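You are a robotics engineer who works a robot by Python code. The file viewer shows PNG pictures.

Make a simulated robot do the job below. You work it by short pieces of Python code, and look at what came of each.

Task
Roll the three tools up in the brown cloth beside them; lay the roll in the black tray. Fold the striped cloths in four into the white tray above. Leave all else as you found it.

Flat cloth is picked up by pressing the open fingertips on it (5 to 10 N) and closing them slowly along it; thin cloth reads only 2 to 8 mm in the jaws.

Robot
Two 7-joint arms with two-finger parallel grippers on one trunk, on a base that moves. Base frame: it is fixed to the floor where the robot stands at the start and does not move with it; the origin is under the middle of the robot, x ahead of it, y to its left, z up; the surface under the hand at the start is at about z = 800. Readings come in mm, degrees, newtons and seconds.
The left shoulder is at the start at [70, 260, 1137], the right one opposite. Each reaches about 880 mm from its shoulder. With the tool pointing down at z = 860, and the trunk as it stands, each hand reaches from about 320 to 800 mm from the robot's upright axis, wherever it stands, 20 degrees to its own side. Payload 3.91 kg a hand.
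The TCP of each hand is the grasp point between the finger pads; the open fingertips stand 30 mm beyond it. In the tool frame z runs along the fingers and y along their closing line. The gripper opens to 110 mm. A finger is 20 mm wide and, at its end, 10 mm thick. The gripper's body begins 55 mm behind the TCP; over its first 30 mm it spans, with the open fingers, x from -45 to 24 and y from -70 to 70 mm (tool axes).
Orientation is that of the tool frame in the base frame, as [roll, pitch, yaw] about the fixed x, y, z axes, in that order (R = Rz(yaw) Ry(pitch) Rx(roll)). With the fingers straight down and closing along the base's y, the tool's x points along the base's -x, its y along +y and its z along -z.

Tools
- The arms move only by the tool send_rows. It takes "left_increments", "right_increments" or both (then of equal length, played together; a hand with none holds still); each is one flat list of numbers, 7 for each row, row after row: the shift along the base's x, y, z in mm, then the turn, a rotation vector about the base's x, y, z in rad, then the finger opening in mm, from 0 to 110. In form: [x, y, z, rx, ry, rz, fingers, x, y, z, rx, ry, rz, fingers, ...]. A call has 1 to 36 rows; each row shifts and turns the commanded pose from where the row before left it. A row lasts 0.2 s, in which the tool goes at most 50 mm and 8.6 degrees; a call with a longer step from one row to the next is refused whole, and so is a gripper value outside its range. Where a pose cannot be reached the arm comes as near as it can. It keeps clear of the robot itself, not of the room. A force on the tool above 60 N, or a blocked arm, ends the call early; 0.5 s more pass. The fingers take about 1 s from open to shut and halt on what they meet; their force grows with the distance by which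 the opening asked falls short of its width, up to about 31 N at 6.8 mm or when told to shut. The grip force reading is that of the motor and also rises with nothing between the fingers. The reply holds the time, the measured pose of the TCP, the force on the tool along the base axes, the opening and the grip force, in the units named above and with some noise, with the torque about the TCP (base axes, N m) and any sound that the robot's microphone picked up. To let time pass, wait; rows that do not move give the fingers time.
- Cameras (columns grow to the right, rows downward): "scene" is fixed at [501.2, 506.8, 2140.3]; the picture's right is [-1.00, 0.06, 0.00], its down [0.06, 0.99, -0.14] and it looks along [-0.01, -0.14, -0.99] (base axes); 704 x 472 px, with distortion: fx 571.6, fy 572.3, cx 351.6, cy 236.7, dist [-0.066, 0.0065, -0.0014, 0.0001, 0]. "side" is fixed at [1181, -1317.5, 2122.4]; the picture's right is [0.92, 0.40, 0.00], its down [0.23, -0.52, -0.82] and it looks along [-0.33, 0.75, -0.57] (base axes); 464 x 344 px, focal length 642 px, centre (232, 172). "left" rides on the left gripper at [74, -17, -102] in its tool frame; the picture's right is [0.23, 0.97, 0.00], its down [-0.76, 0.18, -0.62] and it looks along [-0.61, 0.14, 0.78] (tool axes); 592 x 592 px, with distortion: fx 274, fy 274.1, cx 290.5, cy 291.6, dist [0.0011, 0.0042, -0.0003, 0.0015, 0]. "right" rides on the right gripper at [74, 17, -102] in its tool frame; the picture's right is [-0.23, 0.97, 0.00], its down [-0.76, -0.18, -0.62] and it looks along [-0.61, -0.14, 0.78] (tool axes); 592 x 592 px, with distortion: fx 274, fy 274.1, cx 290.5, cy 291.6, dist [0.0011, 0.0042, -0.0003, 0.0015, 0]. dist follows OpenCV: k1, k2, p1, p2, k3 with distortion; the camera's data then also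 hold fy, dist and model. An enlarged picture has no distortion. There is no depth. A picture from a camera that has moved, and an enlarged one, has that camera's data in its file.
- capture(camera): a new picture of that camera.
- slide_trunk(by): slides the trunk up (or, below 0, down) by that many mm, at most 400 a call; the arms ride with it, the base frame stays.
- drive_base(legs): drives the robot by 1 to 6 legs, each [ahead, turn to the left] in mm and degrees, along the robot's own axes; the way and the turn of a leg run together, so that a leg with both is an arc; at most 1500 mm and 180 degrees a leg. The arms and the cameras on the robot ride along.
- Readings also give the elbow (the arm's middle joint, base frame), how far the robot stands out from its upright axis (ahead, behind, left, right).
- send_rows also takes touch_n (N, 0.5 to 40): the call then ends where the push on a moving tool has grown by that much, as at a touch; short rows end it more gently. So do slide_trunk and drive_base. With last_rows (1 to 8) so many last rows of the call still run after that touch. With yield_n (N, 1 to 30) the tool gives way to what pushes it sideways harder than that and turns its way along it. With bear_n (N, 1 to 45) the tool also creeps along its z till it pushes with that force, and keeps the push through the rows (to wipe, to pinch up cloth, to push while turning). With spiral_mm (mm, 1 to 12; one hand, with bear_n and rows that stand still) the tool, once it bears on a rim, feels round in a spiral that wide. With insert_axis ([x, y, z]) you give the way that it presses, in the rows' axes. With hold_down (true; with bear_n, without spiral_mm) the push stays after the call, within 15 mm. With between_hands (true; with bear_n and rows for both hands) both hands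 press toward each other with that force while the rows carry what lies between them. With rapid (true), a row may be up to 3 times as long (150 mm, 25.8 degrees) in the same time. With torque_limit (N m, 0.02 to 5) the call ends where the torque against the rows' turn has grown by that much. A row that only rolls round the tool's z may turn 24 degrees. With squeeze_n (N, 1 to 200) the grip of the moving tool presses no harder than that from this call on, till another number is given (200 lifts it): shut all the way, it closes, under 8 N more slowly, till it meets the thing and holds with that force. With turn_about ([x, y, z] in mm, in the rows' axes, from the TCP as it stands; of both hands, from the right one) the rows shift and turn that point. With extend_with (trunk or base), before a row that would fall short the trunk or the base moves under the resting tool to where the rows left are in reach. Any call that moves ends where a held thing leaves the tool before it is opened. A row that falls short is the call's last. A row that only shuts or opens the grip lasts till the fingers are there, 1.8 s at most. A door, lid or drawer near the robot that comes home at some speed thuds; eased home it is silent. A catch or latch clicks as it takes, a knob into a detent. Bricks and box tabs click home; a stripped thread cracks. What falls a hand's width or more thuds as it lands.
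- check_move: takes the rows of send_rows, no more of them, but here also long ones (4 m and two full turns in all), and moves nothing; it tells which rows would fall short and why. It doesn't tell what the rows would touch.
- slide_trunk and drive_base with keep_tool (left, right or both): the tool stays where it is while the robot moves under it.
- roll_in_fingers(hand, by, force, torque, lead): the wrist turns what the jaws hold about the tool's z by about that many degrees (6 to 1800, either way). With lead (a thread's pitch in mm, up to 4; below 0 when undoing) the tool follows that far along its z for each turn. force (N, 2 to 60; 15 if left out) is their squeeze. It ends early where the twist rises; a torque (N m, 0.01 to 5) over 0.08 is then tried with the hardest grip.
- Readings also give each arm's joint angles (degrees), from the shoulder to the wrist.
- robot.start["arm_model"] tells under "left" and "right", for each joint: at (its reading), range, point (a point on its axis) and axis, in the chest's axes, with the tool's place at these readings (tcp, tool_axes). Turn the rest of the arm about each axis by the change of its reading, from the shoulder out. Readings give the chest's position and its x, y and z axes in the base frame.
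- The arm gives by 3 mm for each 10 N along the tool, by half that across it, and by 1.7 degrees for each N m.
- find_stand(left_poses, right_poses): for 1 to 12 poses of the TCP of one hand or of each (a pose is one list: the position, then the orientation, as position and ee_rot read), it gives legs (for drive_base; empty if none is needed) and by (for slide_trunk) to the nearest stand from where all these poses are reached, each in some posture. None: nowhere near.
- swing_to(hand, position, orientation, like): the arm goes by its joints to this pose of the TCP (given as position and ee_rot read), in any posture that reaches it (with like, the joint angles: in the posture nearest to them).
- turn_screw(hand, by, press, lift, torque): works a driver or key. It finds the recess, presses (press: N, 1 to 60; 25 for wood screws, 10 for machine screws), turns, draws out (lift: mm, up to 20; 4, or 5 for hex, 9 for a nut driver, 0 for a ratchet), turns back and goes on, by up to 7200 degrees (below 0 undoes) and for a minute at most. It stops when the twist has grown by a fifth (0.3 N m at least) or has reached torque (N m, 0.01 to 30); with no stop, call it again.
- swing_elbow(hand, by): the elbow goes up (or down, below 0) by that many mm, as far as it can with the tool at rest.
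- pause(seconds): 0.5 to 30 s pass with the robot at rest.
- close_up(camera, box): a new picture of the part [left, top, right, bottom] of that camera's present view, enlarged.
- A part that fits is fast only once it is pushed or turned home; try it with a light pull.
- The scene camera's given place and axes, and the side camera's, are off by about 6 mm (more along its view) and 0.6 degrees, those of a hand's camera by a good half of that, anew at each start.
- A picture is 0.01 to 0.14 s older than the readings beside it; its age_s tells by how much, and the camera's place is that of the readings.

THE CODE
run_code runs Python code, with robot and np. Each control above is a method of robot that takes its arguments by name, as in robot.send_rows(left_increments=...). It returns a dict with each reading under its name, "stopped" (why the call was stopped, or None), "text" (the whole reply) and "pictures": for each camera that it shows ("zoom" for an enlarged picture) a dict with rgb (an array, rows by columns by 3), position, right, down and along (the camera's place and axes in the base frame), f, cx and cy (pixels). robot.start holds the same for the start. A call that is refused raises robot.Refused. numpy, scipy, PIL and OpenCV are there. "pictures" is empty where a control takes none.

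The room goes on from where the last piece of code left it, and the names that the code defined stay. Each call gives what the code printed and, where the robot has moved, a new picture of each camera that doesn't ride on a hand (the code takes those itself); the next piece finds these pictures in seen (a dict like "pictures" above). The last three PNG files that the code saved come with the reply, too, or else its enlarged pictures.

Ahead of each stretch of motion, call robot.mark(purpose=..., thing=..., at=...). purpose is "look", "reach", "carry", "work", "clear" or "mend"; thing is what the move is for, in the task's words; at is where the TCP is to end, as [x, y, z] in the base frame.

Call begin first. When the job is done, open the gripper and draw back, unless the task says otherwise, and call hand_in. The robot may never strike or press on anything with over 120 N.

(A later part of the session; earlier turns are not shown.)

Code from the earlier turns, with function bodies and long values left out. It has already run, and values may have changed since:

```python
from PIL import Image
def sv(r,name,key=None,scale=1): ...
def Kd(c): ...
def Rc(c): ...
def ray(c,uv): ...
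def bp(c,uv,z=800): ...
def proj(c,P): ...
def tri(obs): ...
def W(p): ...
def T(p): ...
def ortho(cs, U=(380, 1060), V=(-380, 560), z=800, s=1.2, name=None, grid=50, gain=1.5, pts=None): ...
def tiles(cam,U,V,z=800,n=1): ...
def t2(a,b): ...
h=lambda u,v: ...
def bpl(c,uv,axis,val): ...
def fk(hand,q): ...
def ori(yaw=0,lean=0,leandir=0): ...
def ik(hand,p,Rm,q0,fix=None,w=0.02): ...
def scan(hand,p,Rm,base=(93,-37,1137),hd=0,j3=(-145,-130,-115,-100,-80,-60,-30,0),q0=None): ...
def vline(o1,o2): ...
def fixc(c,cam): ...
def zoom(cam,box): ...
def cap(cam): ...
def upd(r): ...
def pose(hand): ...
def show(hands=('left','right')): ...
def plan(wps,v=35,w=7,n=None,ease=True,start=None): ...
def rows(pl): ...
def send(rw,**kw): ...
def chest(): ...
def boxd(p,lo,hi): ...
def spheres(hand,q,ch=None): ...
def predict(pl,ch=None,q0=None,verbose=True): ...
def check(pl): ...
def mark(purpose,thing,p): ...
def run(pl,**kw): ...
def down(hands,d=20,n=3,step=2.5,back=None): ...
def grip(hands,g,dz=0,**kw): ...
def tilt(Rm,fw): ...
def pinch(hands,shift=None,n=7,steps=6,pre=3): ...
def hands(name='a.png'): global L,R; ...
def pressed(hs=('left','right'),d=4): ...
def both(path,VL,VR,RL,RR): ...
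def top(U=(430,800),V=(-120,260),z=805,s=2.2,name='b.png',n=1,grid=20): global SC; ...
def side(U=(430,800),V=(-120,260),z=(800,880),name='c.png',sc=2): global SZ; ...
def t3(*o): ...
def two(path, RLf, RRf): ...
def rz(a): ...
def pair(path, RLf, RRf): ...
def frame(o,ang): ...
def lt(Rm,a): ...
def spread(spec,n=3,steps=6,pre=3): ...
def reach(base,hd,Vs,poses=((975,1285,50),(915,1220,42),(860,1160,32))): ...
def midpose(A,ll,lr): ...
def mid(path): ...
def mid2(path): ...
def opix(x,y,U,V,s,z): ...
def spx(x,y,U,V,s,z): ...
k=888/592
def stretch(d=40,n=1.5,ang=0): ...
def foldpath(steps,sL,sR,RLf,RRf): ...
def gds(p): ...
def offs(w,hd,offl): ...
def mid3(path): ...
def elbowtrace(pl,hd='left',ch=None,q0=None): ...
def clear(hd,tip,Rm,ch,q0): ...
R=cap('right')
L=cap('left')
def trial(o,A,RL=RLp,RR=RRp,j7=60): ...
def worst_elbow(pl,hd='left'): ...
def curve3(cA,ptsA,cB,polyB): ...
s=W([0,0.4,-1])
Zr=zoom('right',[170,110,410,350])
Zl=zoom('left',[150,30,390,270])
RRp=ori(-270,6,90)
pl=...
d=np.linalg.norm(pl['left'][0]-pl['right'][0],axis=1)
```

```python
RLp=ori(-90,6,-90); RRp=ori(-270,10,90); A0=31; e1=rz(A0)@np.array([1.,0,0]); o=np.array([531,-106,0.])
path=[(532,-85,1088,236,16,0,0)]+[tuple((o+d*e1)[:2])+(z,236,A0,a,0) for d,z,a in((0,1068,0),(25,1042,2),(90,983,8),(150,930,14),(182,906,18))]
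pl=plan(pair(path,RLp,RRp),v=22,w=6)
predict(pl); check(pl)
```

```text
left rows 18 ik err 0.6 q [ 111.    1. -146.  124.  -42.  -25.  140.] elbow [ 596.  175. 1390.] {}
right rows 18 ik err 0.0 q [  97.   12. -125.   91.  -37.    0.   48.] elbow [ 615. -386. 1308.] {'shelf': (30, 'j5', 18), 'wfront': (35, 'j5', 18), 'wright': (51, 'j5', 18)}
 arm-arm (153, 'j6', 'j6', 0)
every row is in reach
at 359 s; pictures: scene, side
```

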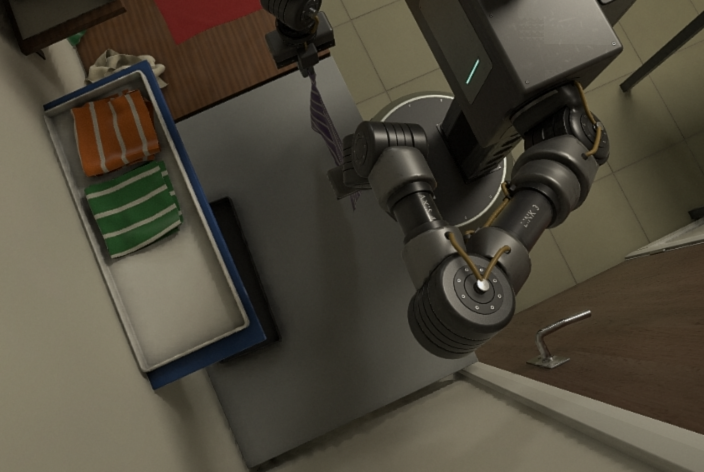

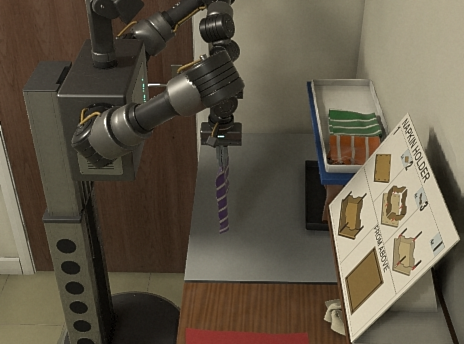

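```python
RRp=ori(-270,9,90)
path=[(532,-85,1088,236,16,0,0)]+[tuple((o+d*e1)[:2])+(z,236,A0,a,0) for d,z,a in((0,1068,0),(25,1042,2),(90,983,9),(150,930,16),(182,906,21))]
pl=plan(pair(path,RLp,RRp),v=22,w=6); predict(pl)
mark('work','purple striped cloth',(626,89,906)); run(pl); show(); hands('h.png'); top(U=(440,790),V=(-260,160),z=803,s=2.4,name='b.png'); side(U=(450,770),V=(-240,120),z=(800,900),name='s.png')
```

```text
left rows 18 ik err 0.6 q [ 111.   -2. -147.  125.  -44.  -27.  144.] elbow [ 596.  156. 1387.] {}
right rows 18 ik err 0.0 q [  97.   13. -125.   93.  -36.   -5.   48.] elbow [ 615. -392. 1307.] {'shelf': (36, 'j5', 18), 'wfront': (43, 'j5', 18), 'wright': (56, 'j5', 18)}
 arm-arm (147, 'j5', 'j6', 16)
left tip [626.1  89.1 906.7] z [ 0.35  0.09 -0.93] x [-0.48  0.87 -0.1 ] gap 1.8 grip 31.0 F [ 0.3 -1.3  0. ] elbow [ 607.  233. 1323.] q [ 100.   10. -127.  125.  -67.  -29.  141.]
right tip [ 746.7 -113.6  905.5] z [ 0.22  0.32 -0.92] x [ 0.55 -0.82 -0.15] gap 1.8 grip 30.8 F [-0.1  2.   0.2] elbow [ 614. -394. 1304.] q [  96.   13. -124.   93.  -37.   -5.   48.]
stopped None t 362.8
at 363 s; pictures: scene, side, h.png, b.png, s.png
```

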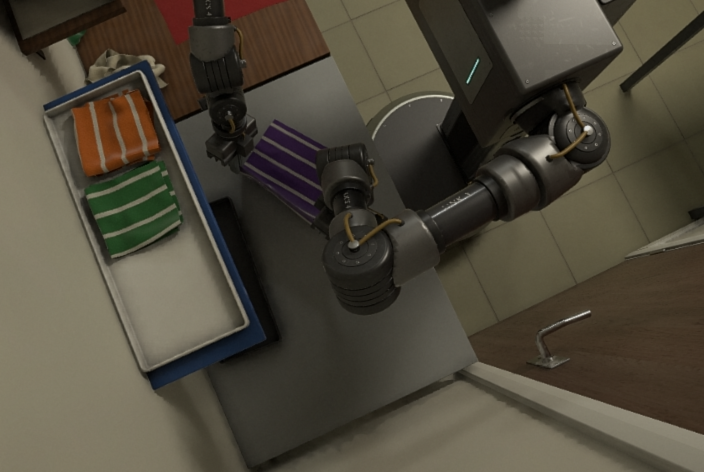

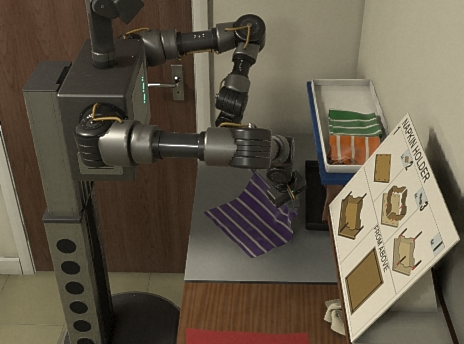

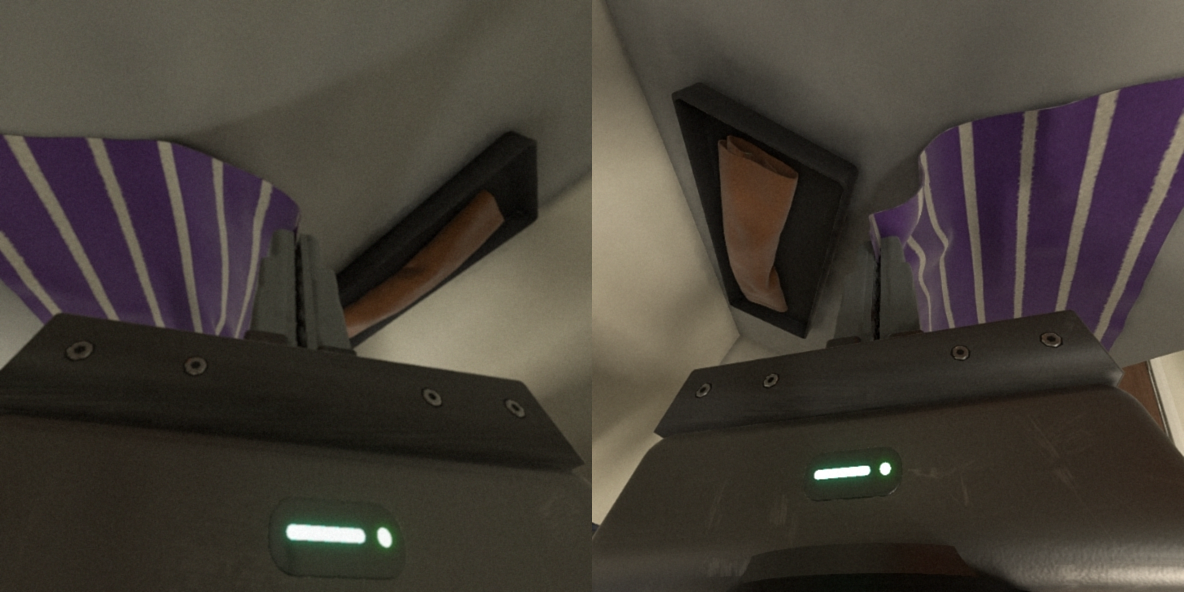

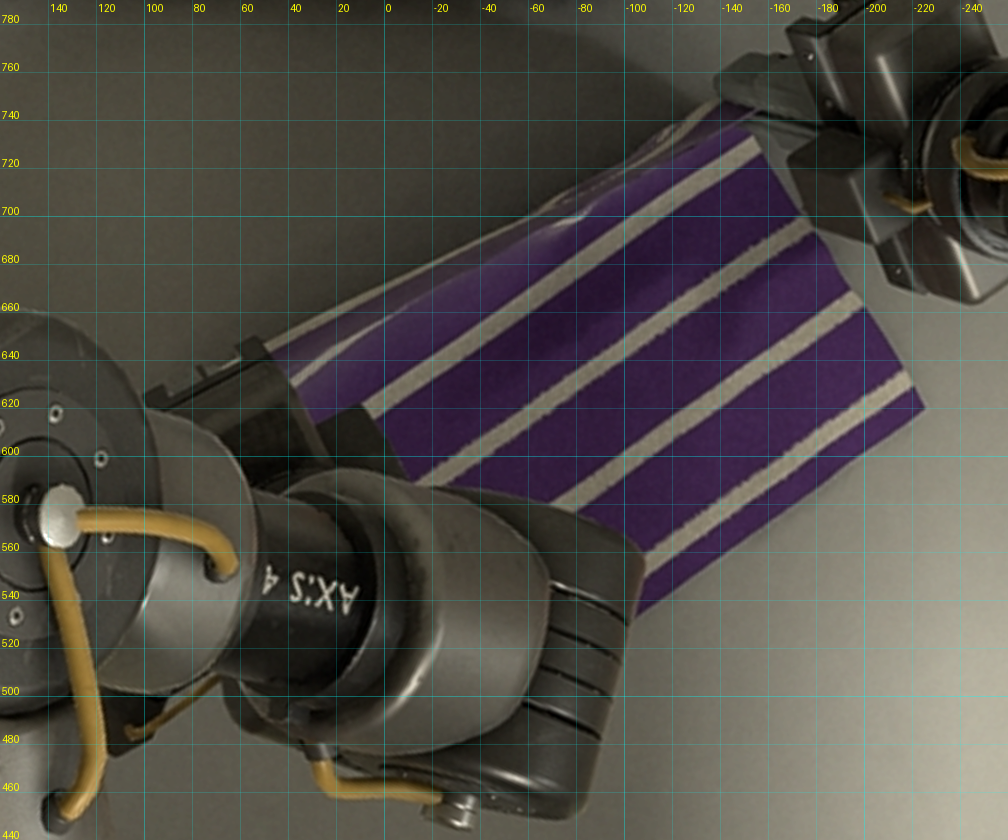

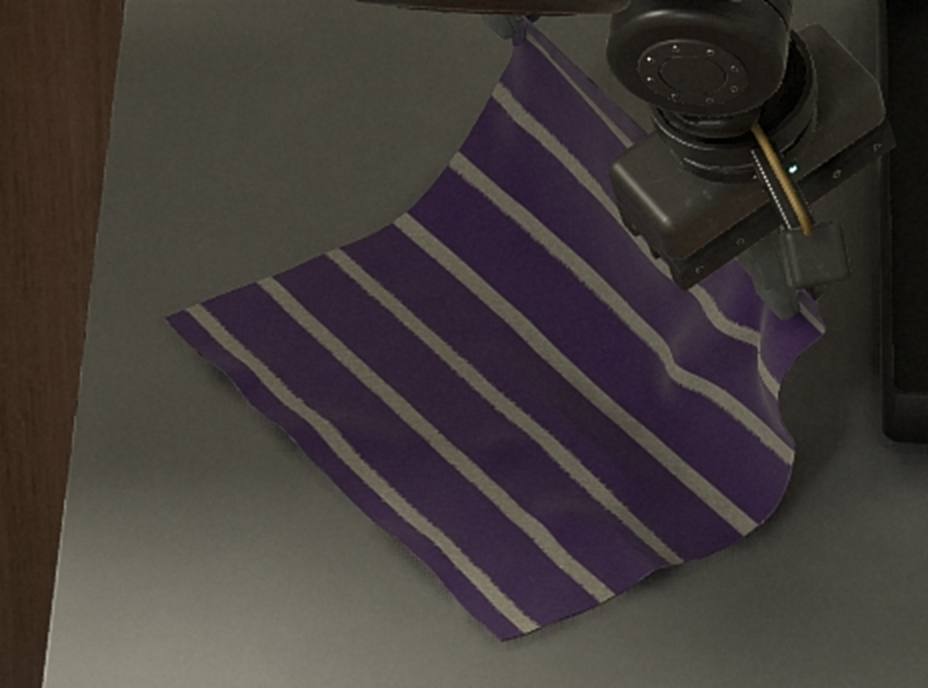

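```python
g=((440,790),(-260,160),2.4,803)
for nm,uv in (('BL',(165,320)),('BR',(503,641)),('s1L',(192,309)),('s4L',(402,218)),('s4R',(752,529)),('s1R',(532,630))):
    print(nm,T(bp(SZ,h(*uv),801)).round(1))
c_,uv_=spx(925,408,*g); print('BR scene',T(bp(c_,uv_,801)).round(1))
for nm,uv in (('s4L',(165,142)),('s3L',(96,139)),('s2L',(15,136))): print(nm,'Lcam',T(bp(L,uv,801)).round(1))
for nm,uv in (('s4R',(965,124)),('s3R',(1031,112)),('s2R',(1108,92))): print(nm,'Rcam',T(bp(R,(uv[0]-592,uv[1]),801)).round(1))
Zr=zoom('right',[220,150,380,310]); Zl=zoom('left',[220,150,380,310])
Image.fromarray(np.clip(np.hstack([Zl['rgb'],Zr['rgb']])*1.6,0,255).astype(np.uint8)).save('a.png')
side(U=(600,660),V=(60,130),z=(880,930),name='s.png')
```

```text
BL [461.7  -8.3 801. ]
BR [ 622.1 -225.   801. ]
s1L [4.739e+02 5.000e-01 8.010e+02]
s4L [571.3  74.6 801. ]
s4R [ 732.  -148.7  801. ]
s1R [ 634.6 -217.7  801. ]
BR scene [ 619.9 -226.2  801. ]
s4L Lcam [570.3  68.  801. ]
s3L Lcam [537.8  44.7 801. ]
s2L Lcam [505.4  20.9 801. ]
s4R Rcam [ 731.4 -147.3  801. ]
s3R Rcam [ 698.9 -168.9  801. ]
s2R Rcam [ 669.9 -191.5  801. ]
at 363 s; pictures: a.png, s.png
```

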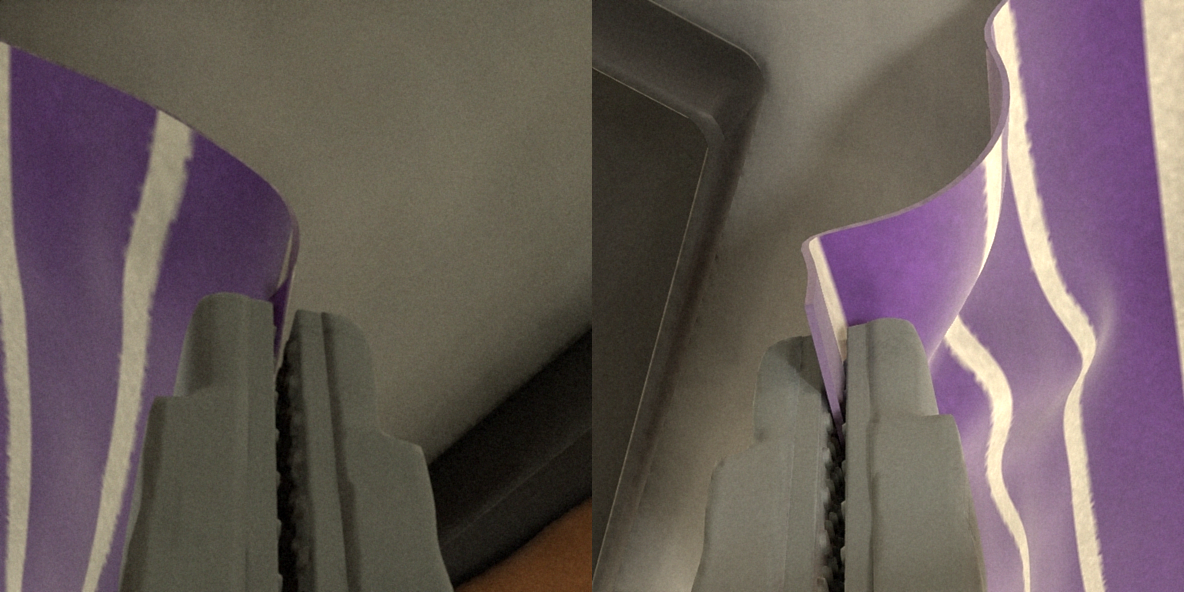

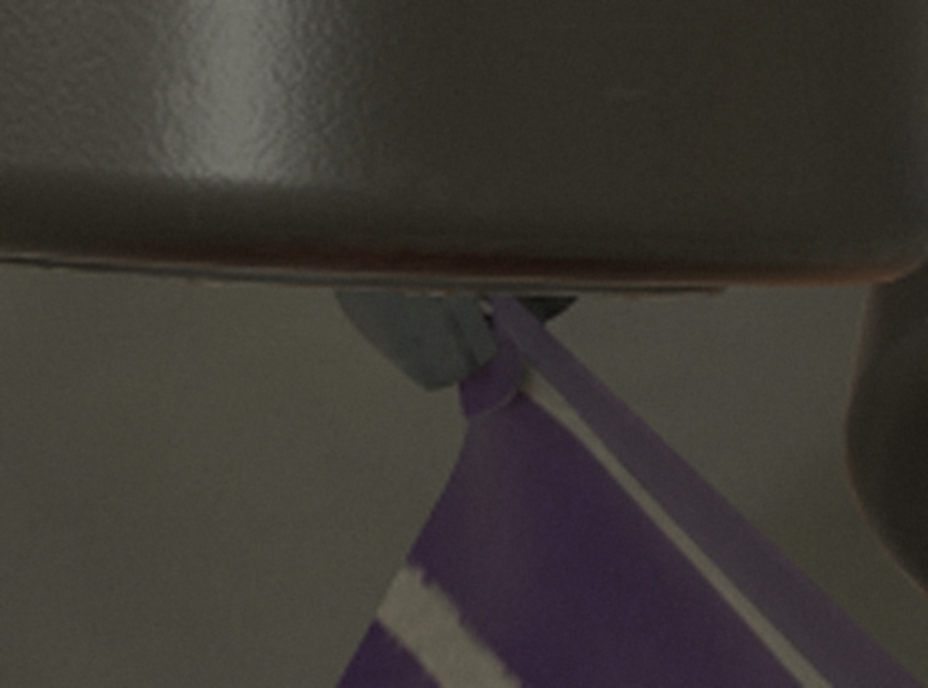

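```python
A0=37.1; F,e1,e2=frame((460,-11),A0)
for al in (18,12,6):
    pl=plan(foldpath([(157,100,20,21),(110,94,al,24),(58,60,al,28),(24,16,al,30)],17,253,RLp,RRp),v=16,w=5)
    predict(pl); check(pl)
```

```text
left rows 15 ik err 15.3 q [  78.  -11. -125.  120.  -84.  -35.  172.] elbow [ 589.   90. 1184.] {}
right rows 15 ik err 0.0 q [  83.   32. -132.  114.  -15.  -31.   21.] elbow [ 569. -516. 1217.] {'shelf': (35, 'j5', 2), 'wfront': (42, 'j5', 1), 'wright': (53, 'j5', 3)}
 arm-arm (130, 'j5', 'j6', 12)
left hand would fall short: row 9, 10, 12 (row 9: joint 5, 7 at its end (1 is at the shoulder); short by 9.0 mm and 0.0 degrees; the last pose is in reach with the trunk moved by 50.0 mm; with extend_with the robot looks for a place from which the rows are in reach)
left rows 15 ik err 0.0 q [  84.  -12. -130.  123.  -71.  -33.  171.] elbow [ 596.   89. 1220.] {}
right rows 15 ik err 0.0 q [  83.   32. -132.  114.  -15.  -31.   21.] elbow [ 569. -516. 1217.] {'shelf': (35, 'j5', 2), 'wfront': (42, 'j5', 1), 'wright': (53, 'j5', 3)}
 arm-arm (142, 'j5', 'j6', 2)
every row is in reach
left rows 15 ik err 0.0 q [  84.   -4. -127.  123.  -65.  -32.  161.] elbow [ 605.  135. 1219.] {}
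right rows 15 ik err 0.0 q [  83.   32. -132.  114.  -15.  -31.   21.] elbow [ 569. -516. 1217.] {'shelf': (35, 'j5', 2), 'wfront': (42, 'j5', 1), 'wright': (53, 'j5', 3)}
 arm-arm (142, 'j5', 'j6', 2)
every row is in reach
at 363 s; pictures: scene, side
```

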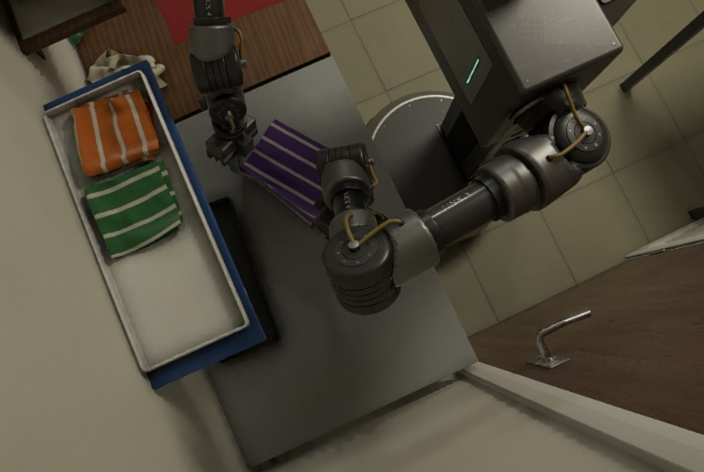

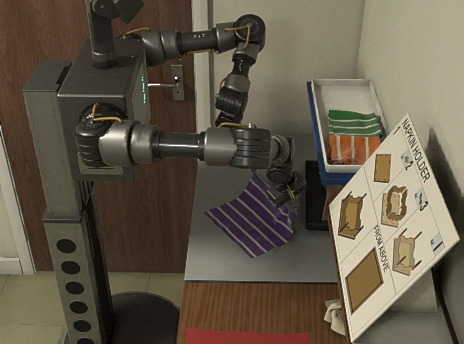

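```python
RLp2=ori(-97,6,-90)
pl=plan(foldpath([(157,100,17,22),(110,94,13,25),(58,60,11,28),(25,16,11,30)],17,253,RLp2,RRp),v=16,w=5)
predict(pl); rw=rows(pl); txt=robot.check_move(**{k_:[float(x) for x in v_.ravel()] for k_,v_ in rw.items()})['text']; print(txt)
if 'every row is in reach' in txt:
    mark('work','purple striped cloth',F(22,17,10)); run(pl); show(); hands('h.png'); top(U=(440,790),V=(-260,160),z=803,s=2.4,name='b.png'); side(U=(450,760),V=(-240,100),z=(800,840),name='s.png')
```

```text
left rows 15 ik err 0.0 q [  84.  -10. -130.  123.  -70.  -33.  162.] elbow [ 599.   97. 1221.] {}
right rows 15 ik err 0.0 q [  83.   32. -132.  114.  -15.  -31.   21.] elbow [ 570. -515. 1217.] {'shelf': (35, 'j5', 1), 'wfront': (43, 'j5', 1), 'wright': (53, 'j5', 3)}
 arm-arm (147, 'j5', 'j6', 1)
every row is in reach
left tip [490.2  -9.3 815.5] z [ 0.22  0.03 -0.98] x [-0.48  0.87 -0.08] gap 1.8 grip 31.3 F [ 0.7 -1.3  0.7] elbow [ 599.   96. 1220.] q [  84.  -10. -130.  123.  -70.  -33.  163.]
right tip [ 632.6 -197.6  815.8] z [ 0.3   0.43 -0.85] x [ 0.66 -0.74 -0.13] gap 1.8 grip 30.8 F [-0.4  2.3  0.2] elbow [ 557. -530. 1196.] q [  79.   35. -124.  114.  -20.  -31.   18.]
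stopped None t 366.4
at 366 s; pictures: scene, side, h.png, b.png, s.png
```

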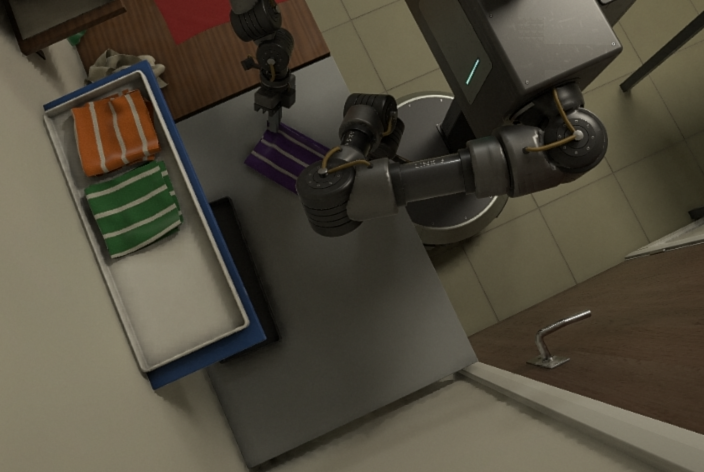

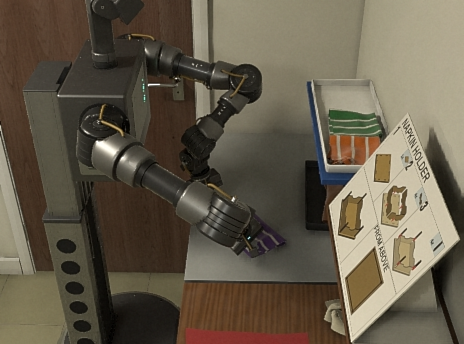

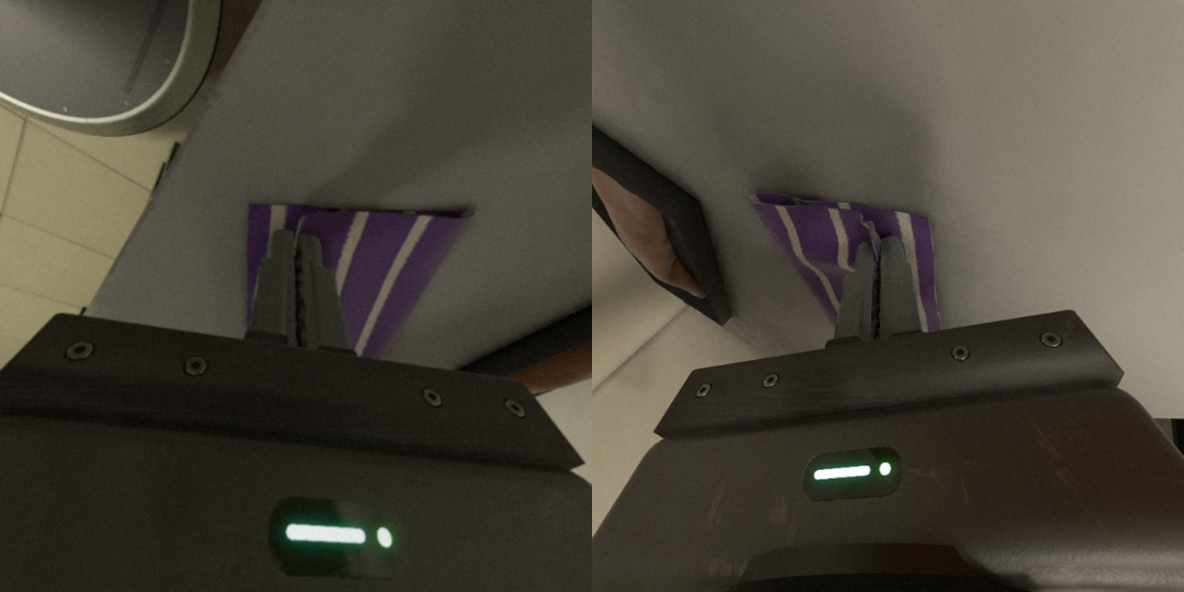

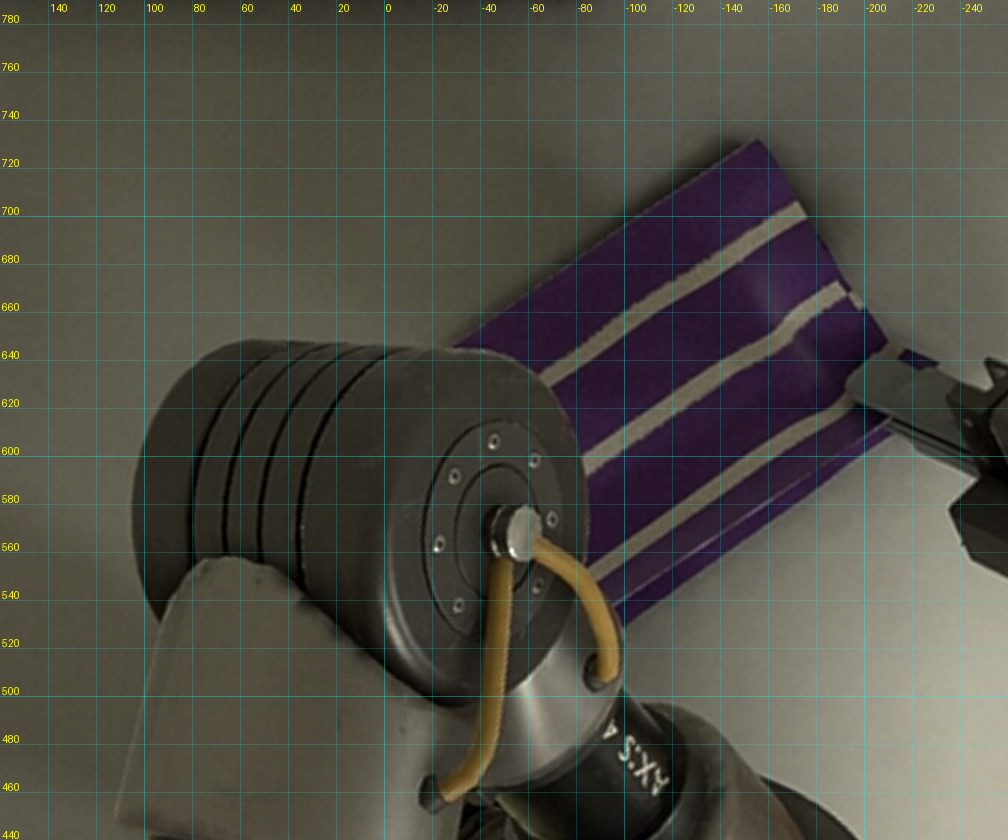

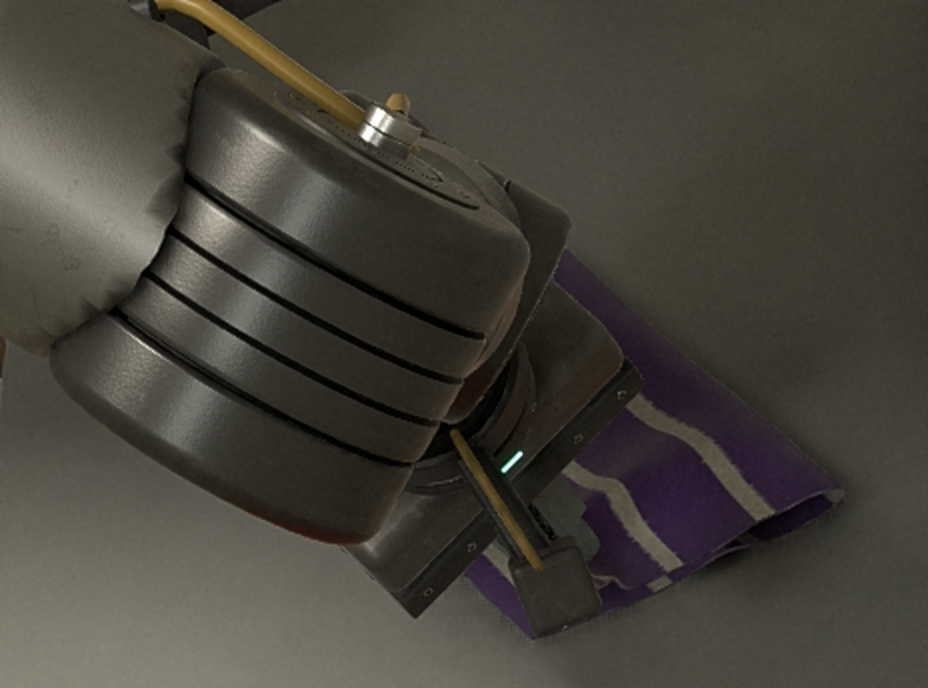

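```python
run(plan(foldpath([(22,10,11,30)],17,253,RLp2,RRp),v=8))
mark('clear','purple striped cloth',F(0,17,45))
pL,RLc=pose('left'); pR,RRc=pose('right')
run(plan({'left':[(pL-6*e1+[0,0,3],None,20)],'right':[(pR-6*e1+[0,0,6],None,20)]},n=3,ease=False))
pl=plan({'left':[(pL-22*e1+[0,0,10],None,24),(pL-16*e1+[0,0,45],rz(A0-22)@tilt(RLp2,6),30)],'right':[(pR-22*e1+[0,0,16],None,24),(pR-24*e1+[0,0,45],rz(A0-12)@tilt(RRp,27),30)]},v=14); predict(pl); run(pl); show(); hands('h.png')
ortho([L],U=(430,640),V=(-120,100),s=3.5,z=803,name='b.png',grid=20,gain=1.5);
ortho([R],U=(560,760),V=(-260,-60),s=3.5,z=803,name='c.png',grid=20,gain=1.5);
```

```text
left rows 7 ik err 0.0 q [  88.   -5. -123.  130.  -66.  -30.  138.] elbow [ 608.  130. 1250.] {}
right rows 7 ik err 0.0 q [  85.   34. -125.  125.  -32.  -40.   44.] elbow [ 566. -526. 1232.] {}
 arm-arm (143, 'j5', 'j6', 2)
left tip [474.8 -21.6 855.9] z [ 0.13 -0.07 -0.99] x [-0.14  0.99 -0.09] gap 30.8 grip 0.0 F [-0.1 -0.1 -0.1] elbow [ 609.  130. 1249.] q [  88.   -5. -123.  130.  -66.  -30.  139.]
right tip [ 611.6 -213.7  855.7] z [ 0.33  0.33 -0.88] x [ 0.48 -0.86 -0.14] gap 28.4 grip 0.0 F [0.4 1.3 0.5] elbow [ 563. -529. 1226.] q [  84.   35. -122.  124.  -34.  -40.   43.]
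stopped None t 370.4
at 370 s; pictures: scene, side, h.png, b.png, c.png
```

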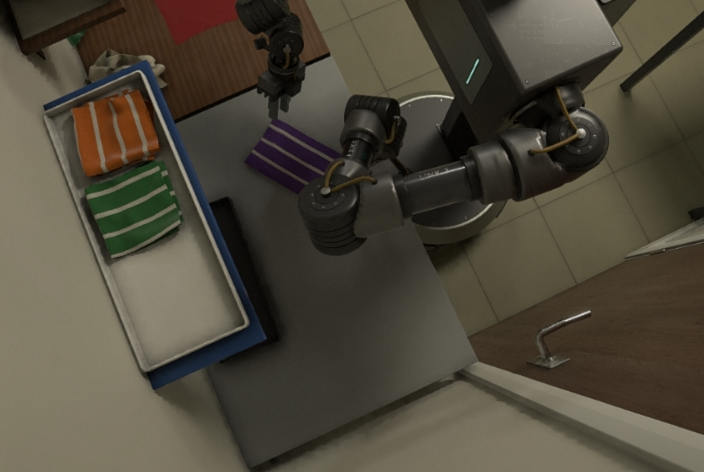

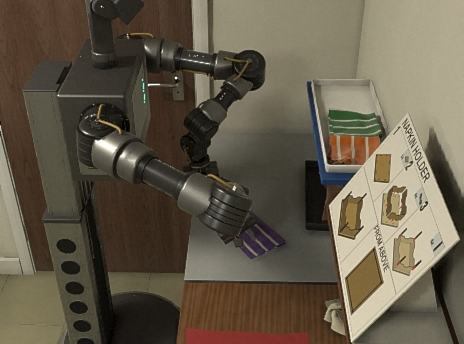

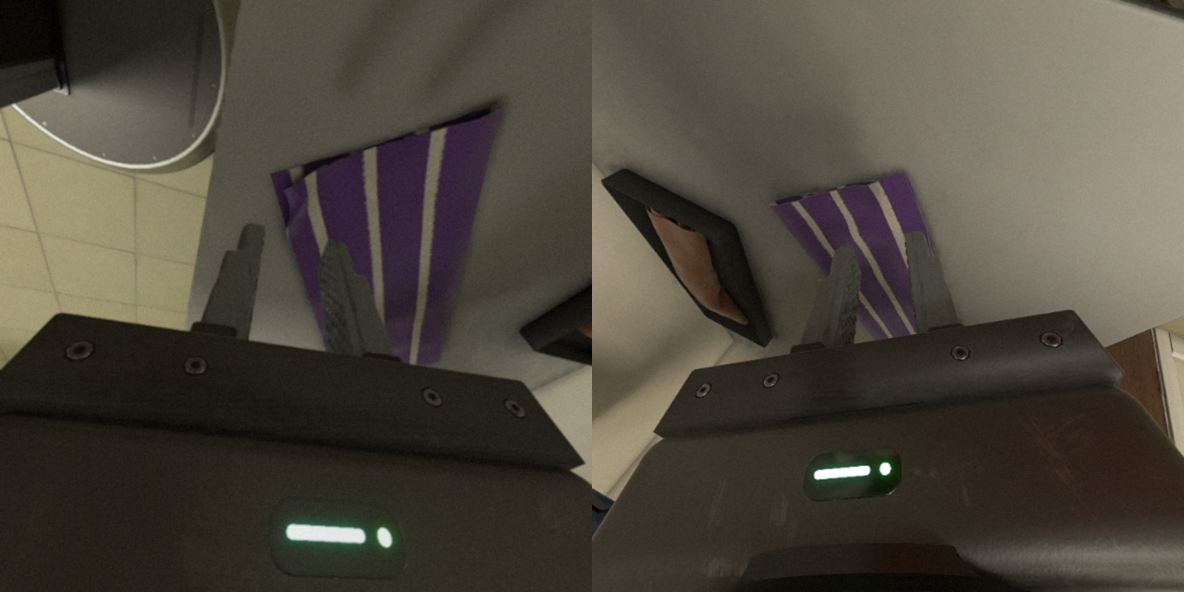

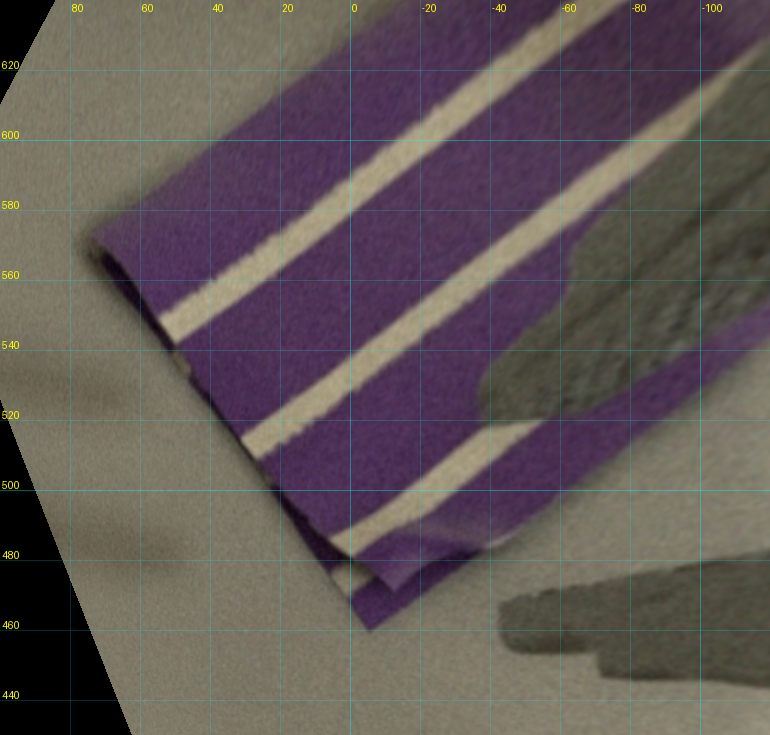

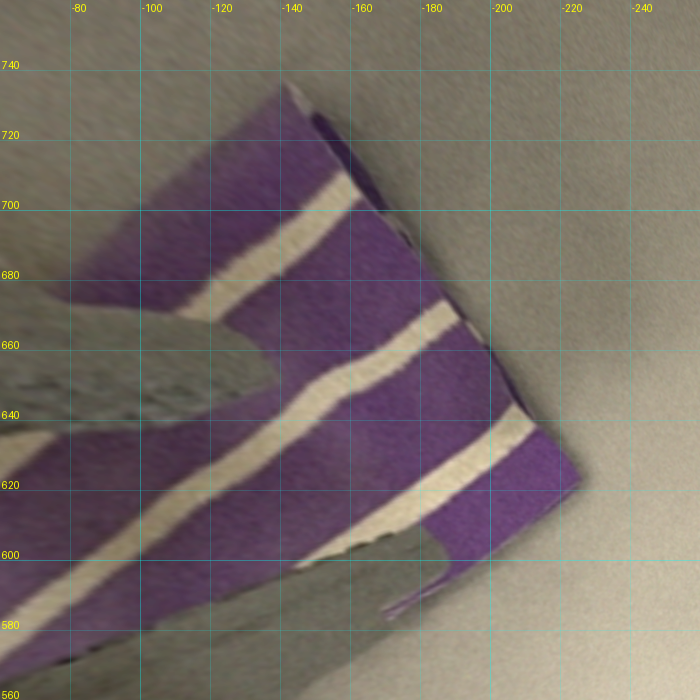

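```python
A1=36.4; G,e1,e2=frame((541.5,-116),A1)
ML=ori(-180+A1,13,180+A1); MR=ori(-360+A1,20,A1)
pl=plan({'left':[((555,5,868),ori(-110,8,215),38),(G(118,0,36),ML,40),(G(118,0,7),None,40)],
     'right':[((580,-185,875),ori(-290,22,40),32),(G(14,0,72),MR,32),(G(16,0,68),None,32)]},w=8)
predict(pl); rw=rows(pl); txt=robot.check_move(**{k_:[float(x) for x in v_.ravel()] for k_,v_ in rw.items()})['text']; print(txt)
```

```text
left rows 13 ik err 0.0 q [  87.    1. -128.   82.  -46.   14.   29.] elbow [ 611.  168. 1240.] {'shelf': (50, 'j5', 12)}
right rows 13 ik err 0.0 q [  89.    3. -121.  125.  -61.  -38.  170.] elbow [ 619. -327. 1254.] {}
 arm-arm (63, 'j5', 'j5', 10)
every row is in reach
at 370 s; pictures: scene, side
```

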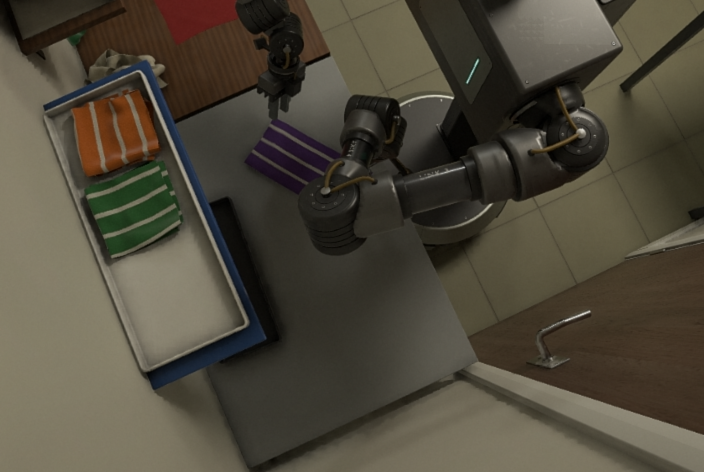

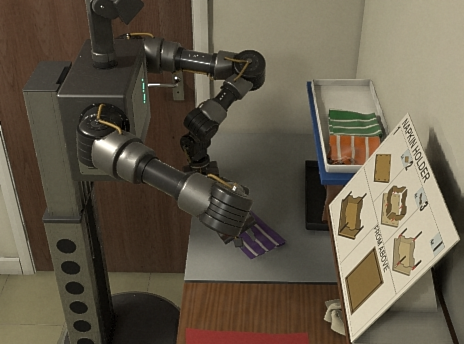

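```python
MR=ori(-360+A1+4,20,A1+4)
pl=plan({'left':[((555,5,868),ori(-110,8,215),38),(G(118,0,36),ML,40),(G(118,0,6),None,40)],
     'right':[((580,-185,872),ori(-290,22,40),32),(G(12,0,64),MR,32),(G(14,0,58),None,32)]},w=8)
predict(pl); mark('reach','purple striped cloth',G(118,0,4)); r=run(pl)
if 'out of reach' not in r['text'] and not r['stopped']:
    mark('work','purple striped cloth',G(118,0,3))
    rw=[[0,0,0,0,0,0,40]]*3+[[0,0,0,0,0,0,40*(1-(i+1)/8)] for i in range(8)]+[[0,0,0,0,0,0,0]]*5
    r=send({'left_increments':rw},bear_n=7,squeeze_n=200)
show(); hands('h.png')
```

```text
left rows 13 ik err 0.0 q [  87.    1. -128.   82.  -46.   14.   29.] elbow [ 611.  168. 1239.] {'shelf': (51, 'j5', 12)}
right rows 13 ik err 0.0 q [  87.    5. -121.  124.  -59.  -39.  162.] elbow [ 618. -341. 1240.] {}
 arm-arm (66, 'j5', 'j5', 10)
left tip [635.7 -47.1 803.8] z [-0.18 -0.13 -0.97] x [ 0.79  0.58 -0.22] gap 2.8 grip 30.8 F [ 1.5 -0.5  7.4] elbow [ 610.  168. 1234.] q [  86.    1. -127.   81.  -47.   13.   28.]
right tip [ 551.9 -107.8  858.6] z [ 0.26  0.22 -0.94] x [-0.71 -0.61 -0.34] gap 31.6 grip 0.0 F [0.1 0.9 0.3] elbow [ 618. -336. 1242.] q [  87.    5. -121.  124.  -59.  -39.  163.]
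stopped None t 378.7
at 379 s; pictures: scene, side, h.png
```

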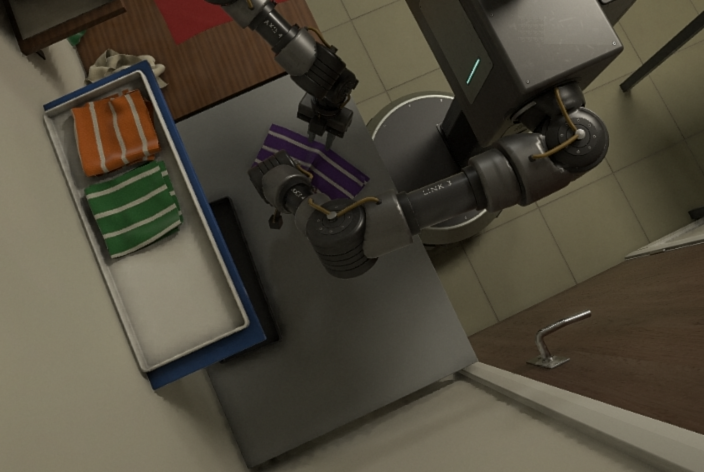

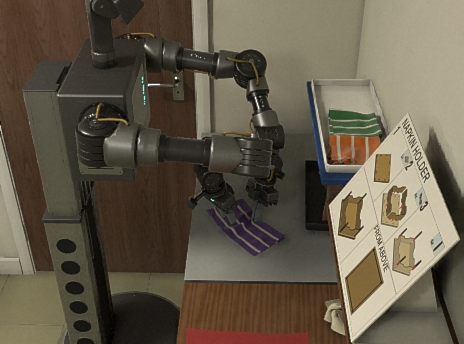

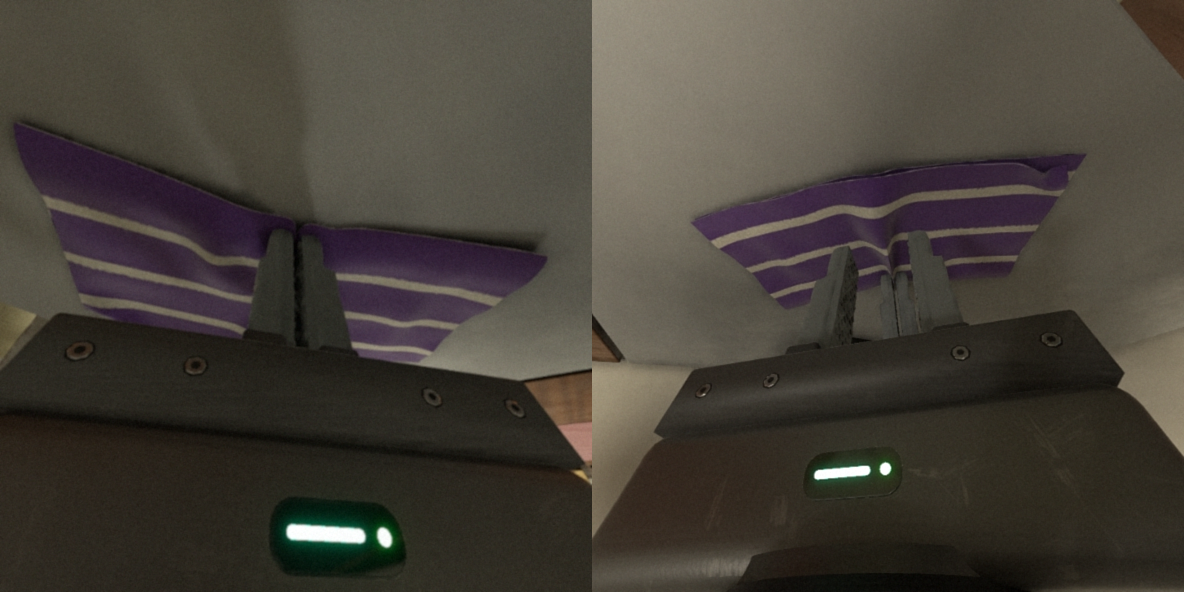

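```python
zl=zoom('left',[220,170,380,330]); zr=zoom('right',[210,130,390,310])
Image.fromarray(np.clip(np.hstack([zl['rgb'],zr['rgb']])*1.8,0,255).astype(np.uint8)).save('a.png')
def gs(p): 
    o=G(0,0,0); return np.round([(p-o)@e1,(p-o)@e2,p[2]-800],1)
for nm,uv in dict(a=(15,122),b=(546,257)).items(): print(nm,gs(T(bp(L,uv,805))))
for nm,uv in dict(r=(693,221),l=(1086,154)).items(): print(nm,gs(T(bp(R,(uv[0]-592,uv[1]),802))))
side(U=(560,720),V=(-160,20),z=(800,840),name='s.png')
```

```text
a [153.2 115.9   5. ]
b [ 147.5 -130.     5. ]
r [  17.2 -132.5    2. ]
l [ 17.9 133.5   2. ]
at 379 s; pictures: a.png, s.png
```

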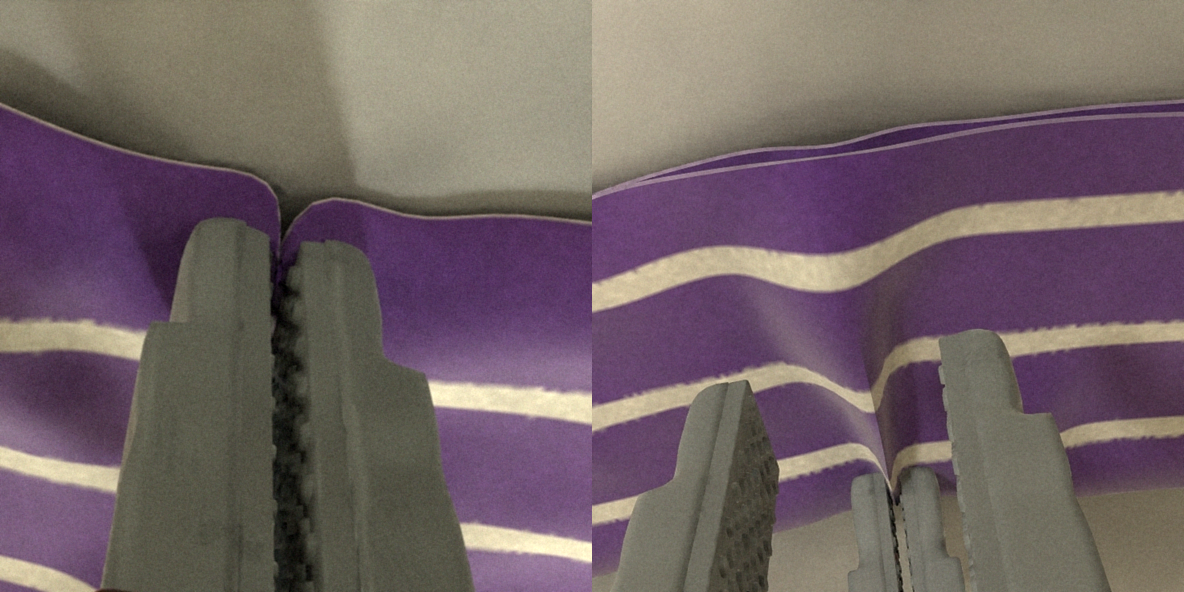

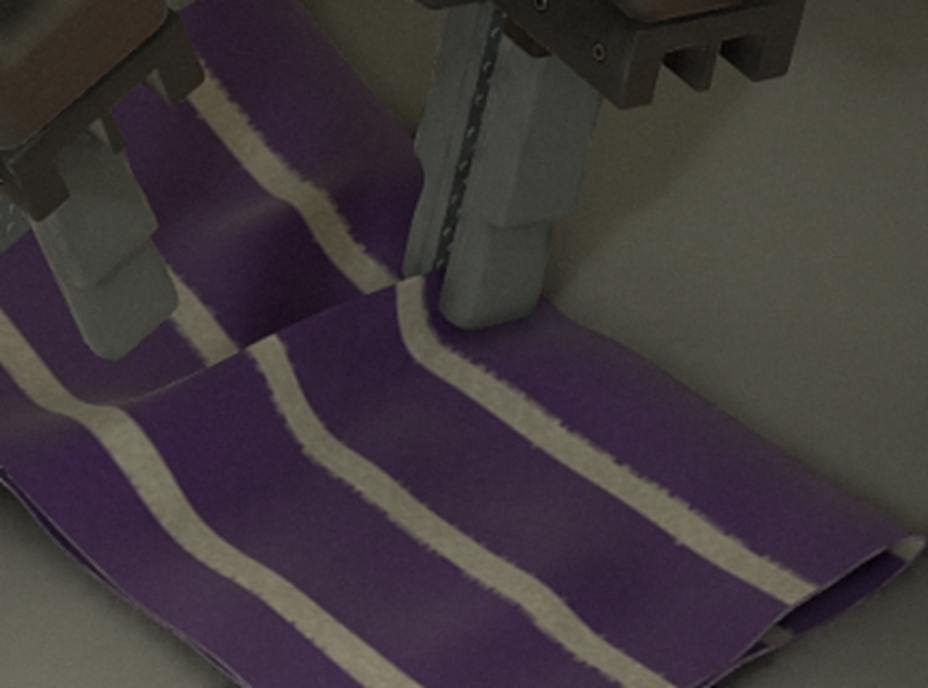

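```python
pL,RLc=pose('left'); pR,RRc=pose('right')
ML2=ori(-180+A1,17,180+A1)
pl=plan({'left':[(pL+np.array([0,0,56.])+2*e1,ML2,0)],'right':[(pR+np.array([0,0,6.])-3*e1,RRc,32)]},v=14,start={'left':pressed(('left',))['left'],'right':(pR,RRc,32)})
predict(pl)
mark('work','purple striped cloth',pL+np.array([0,0,56.])); run(pl); show(); hands('h.png')
zr=zoom('right',[180,100,420,340]); Image.fromarray(np.clip(zr['rgb']*1.8,0,255).astype(np.uint8)).resize((888,888),Image.LANCZOS).save('a.png')
side(U=(500,720),V=(-200,20),z=(800,870),name='s.png')
```

```text
left rows 6 ik err 0.0 q [  91.    4. -123.   85.  -49.   19.   29.] elbow [ 612.  188. 1271.] {'shelf': (39, 'j5', 6), 'wfront': (50, 'j5', 6)}
right rows 6 ik err 0.0 q [  88.    5. -121.  125.  -60.  -39.  165.] elbow [ 618. -336. 1247.] {}
 arm-arm (67, 'j5', 'j5', 0)
left tip [637.9 -44.6 860.8] z [-0.24 -0.17 -0.96] x [ 0.77  0.57 -0.29] gap 2.8 grip 30.7 F [ 0.3 -0.1  0. ] elbow [ 613.  189. 1270.] q [  91.    4. -123.   85.  -50.   19.   29.]
right tip [ 549.8 -109.2  864.1] z [ 0.26  0.22 -0.94] x [-0.71 -0.61 -0.34] gap 31.6 grip 0.1 F [0.2 1.  0.3] elbow [ 618. -335. 1247.] q [  88.    4. -121.  125.  -60.  -39.  165.]
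stopped None t 380.3
at 380 s; pictures: scene, side, h.png, a.png, s.png
```

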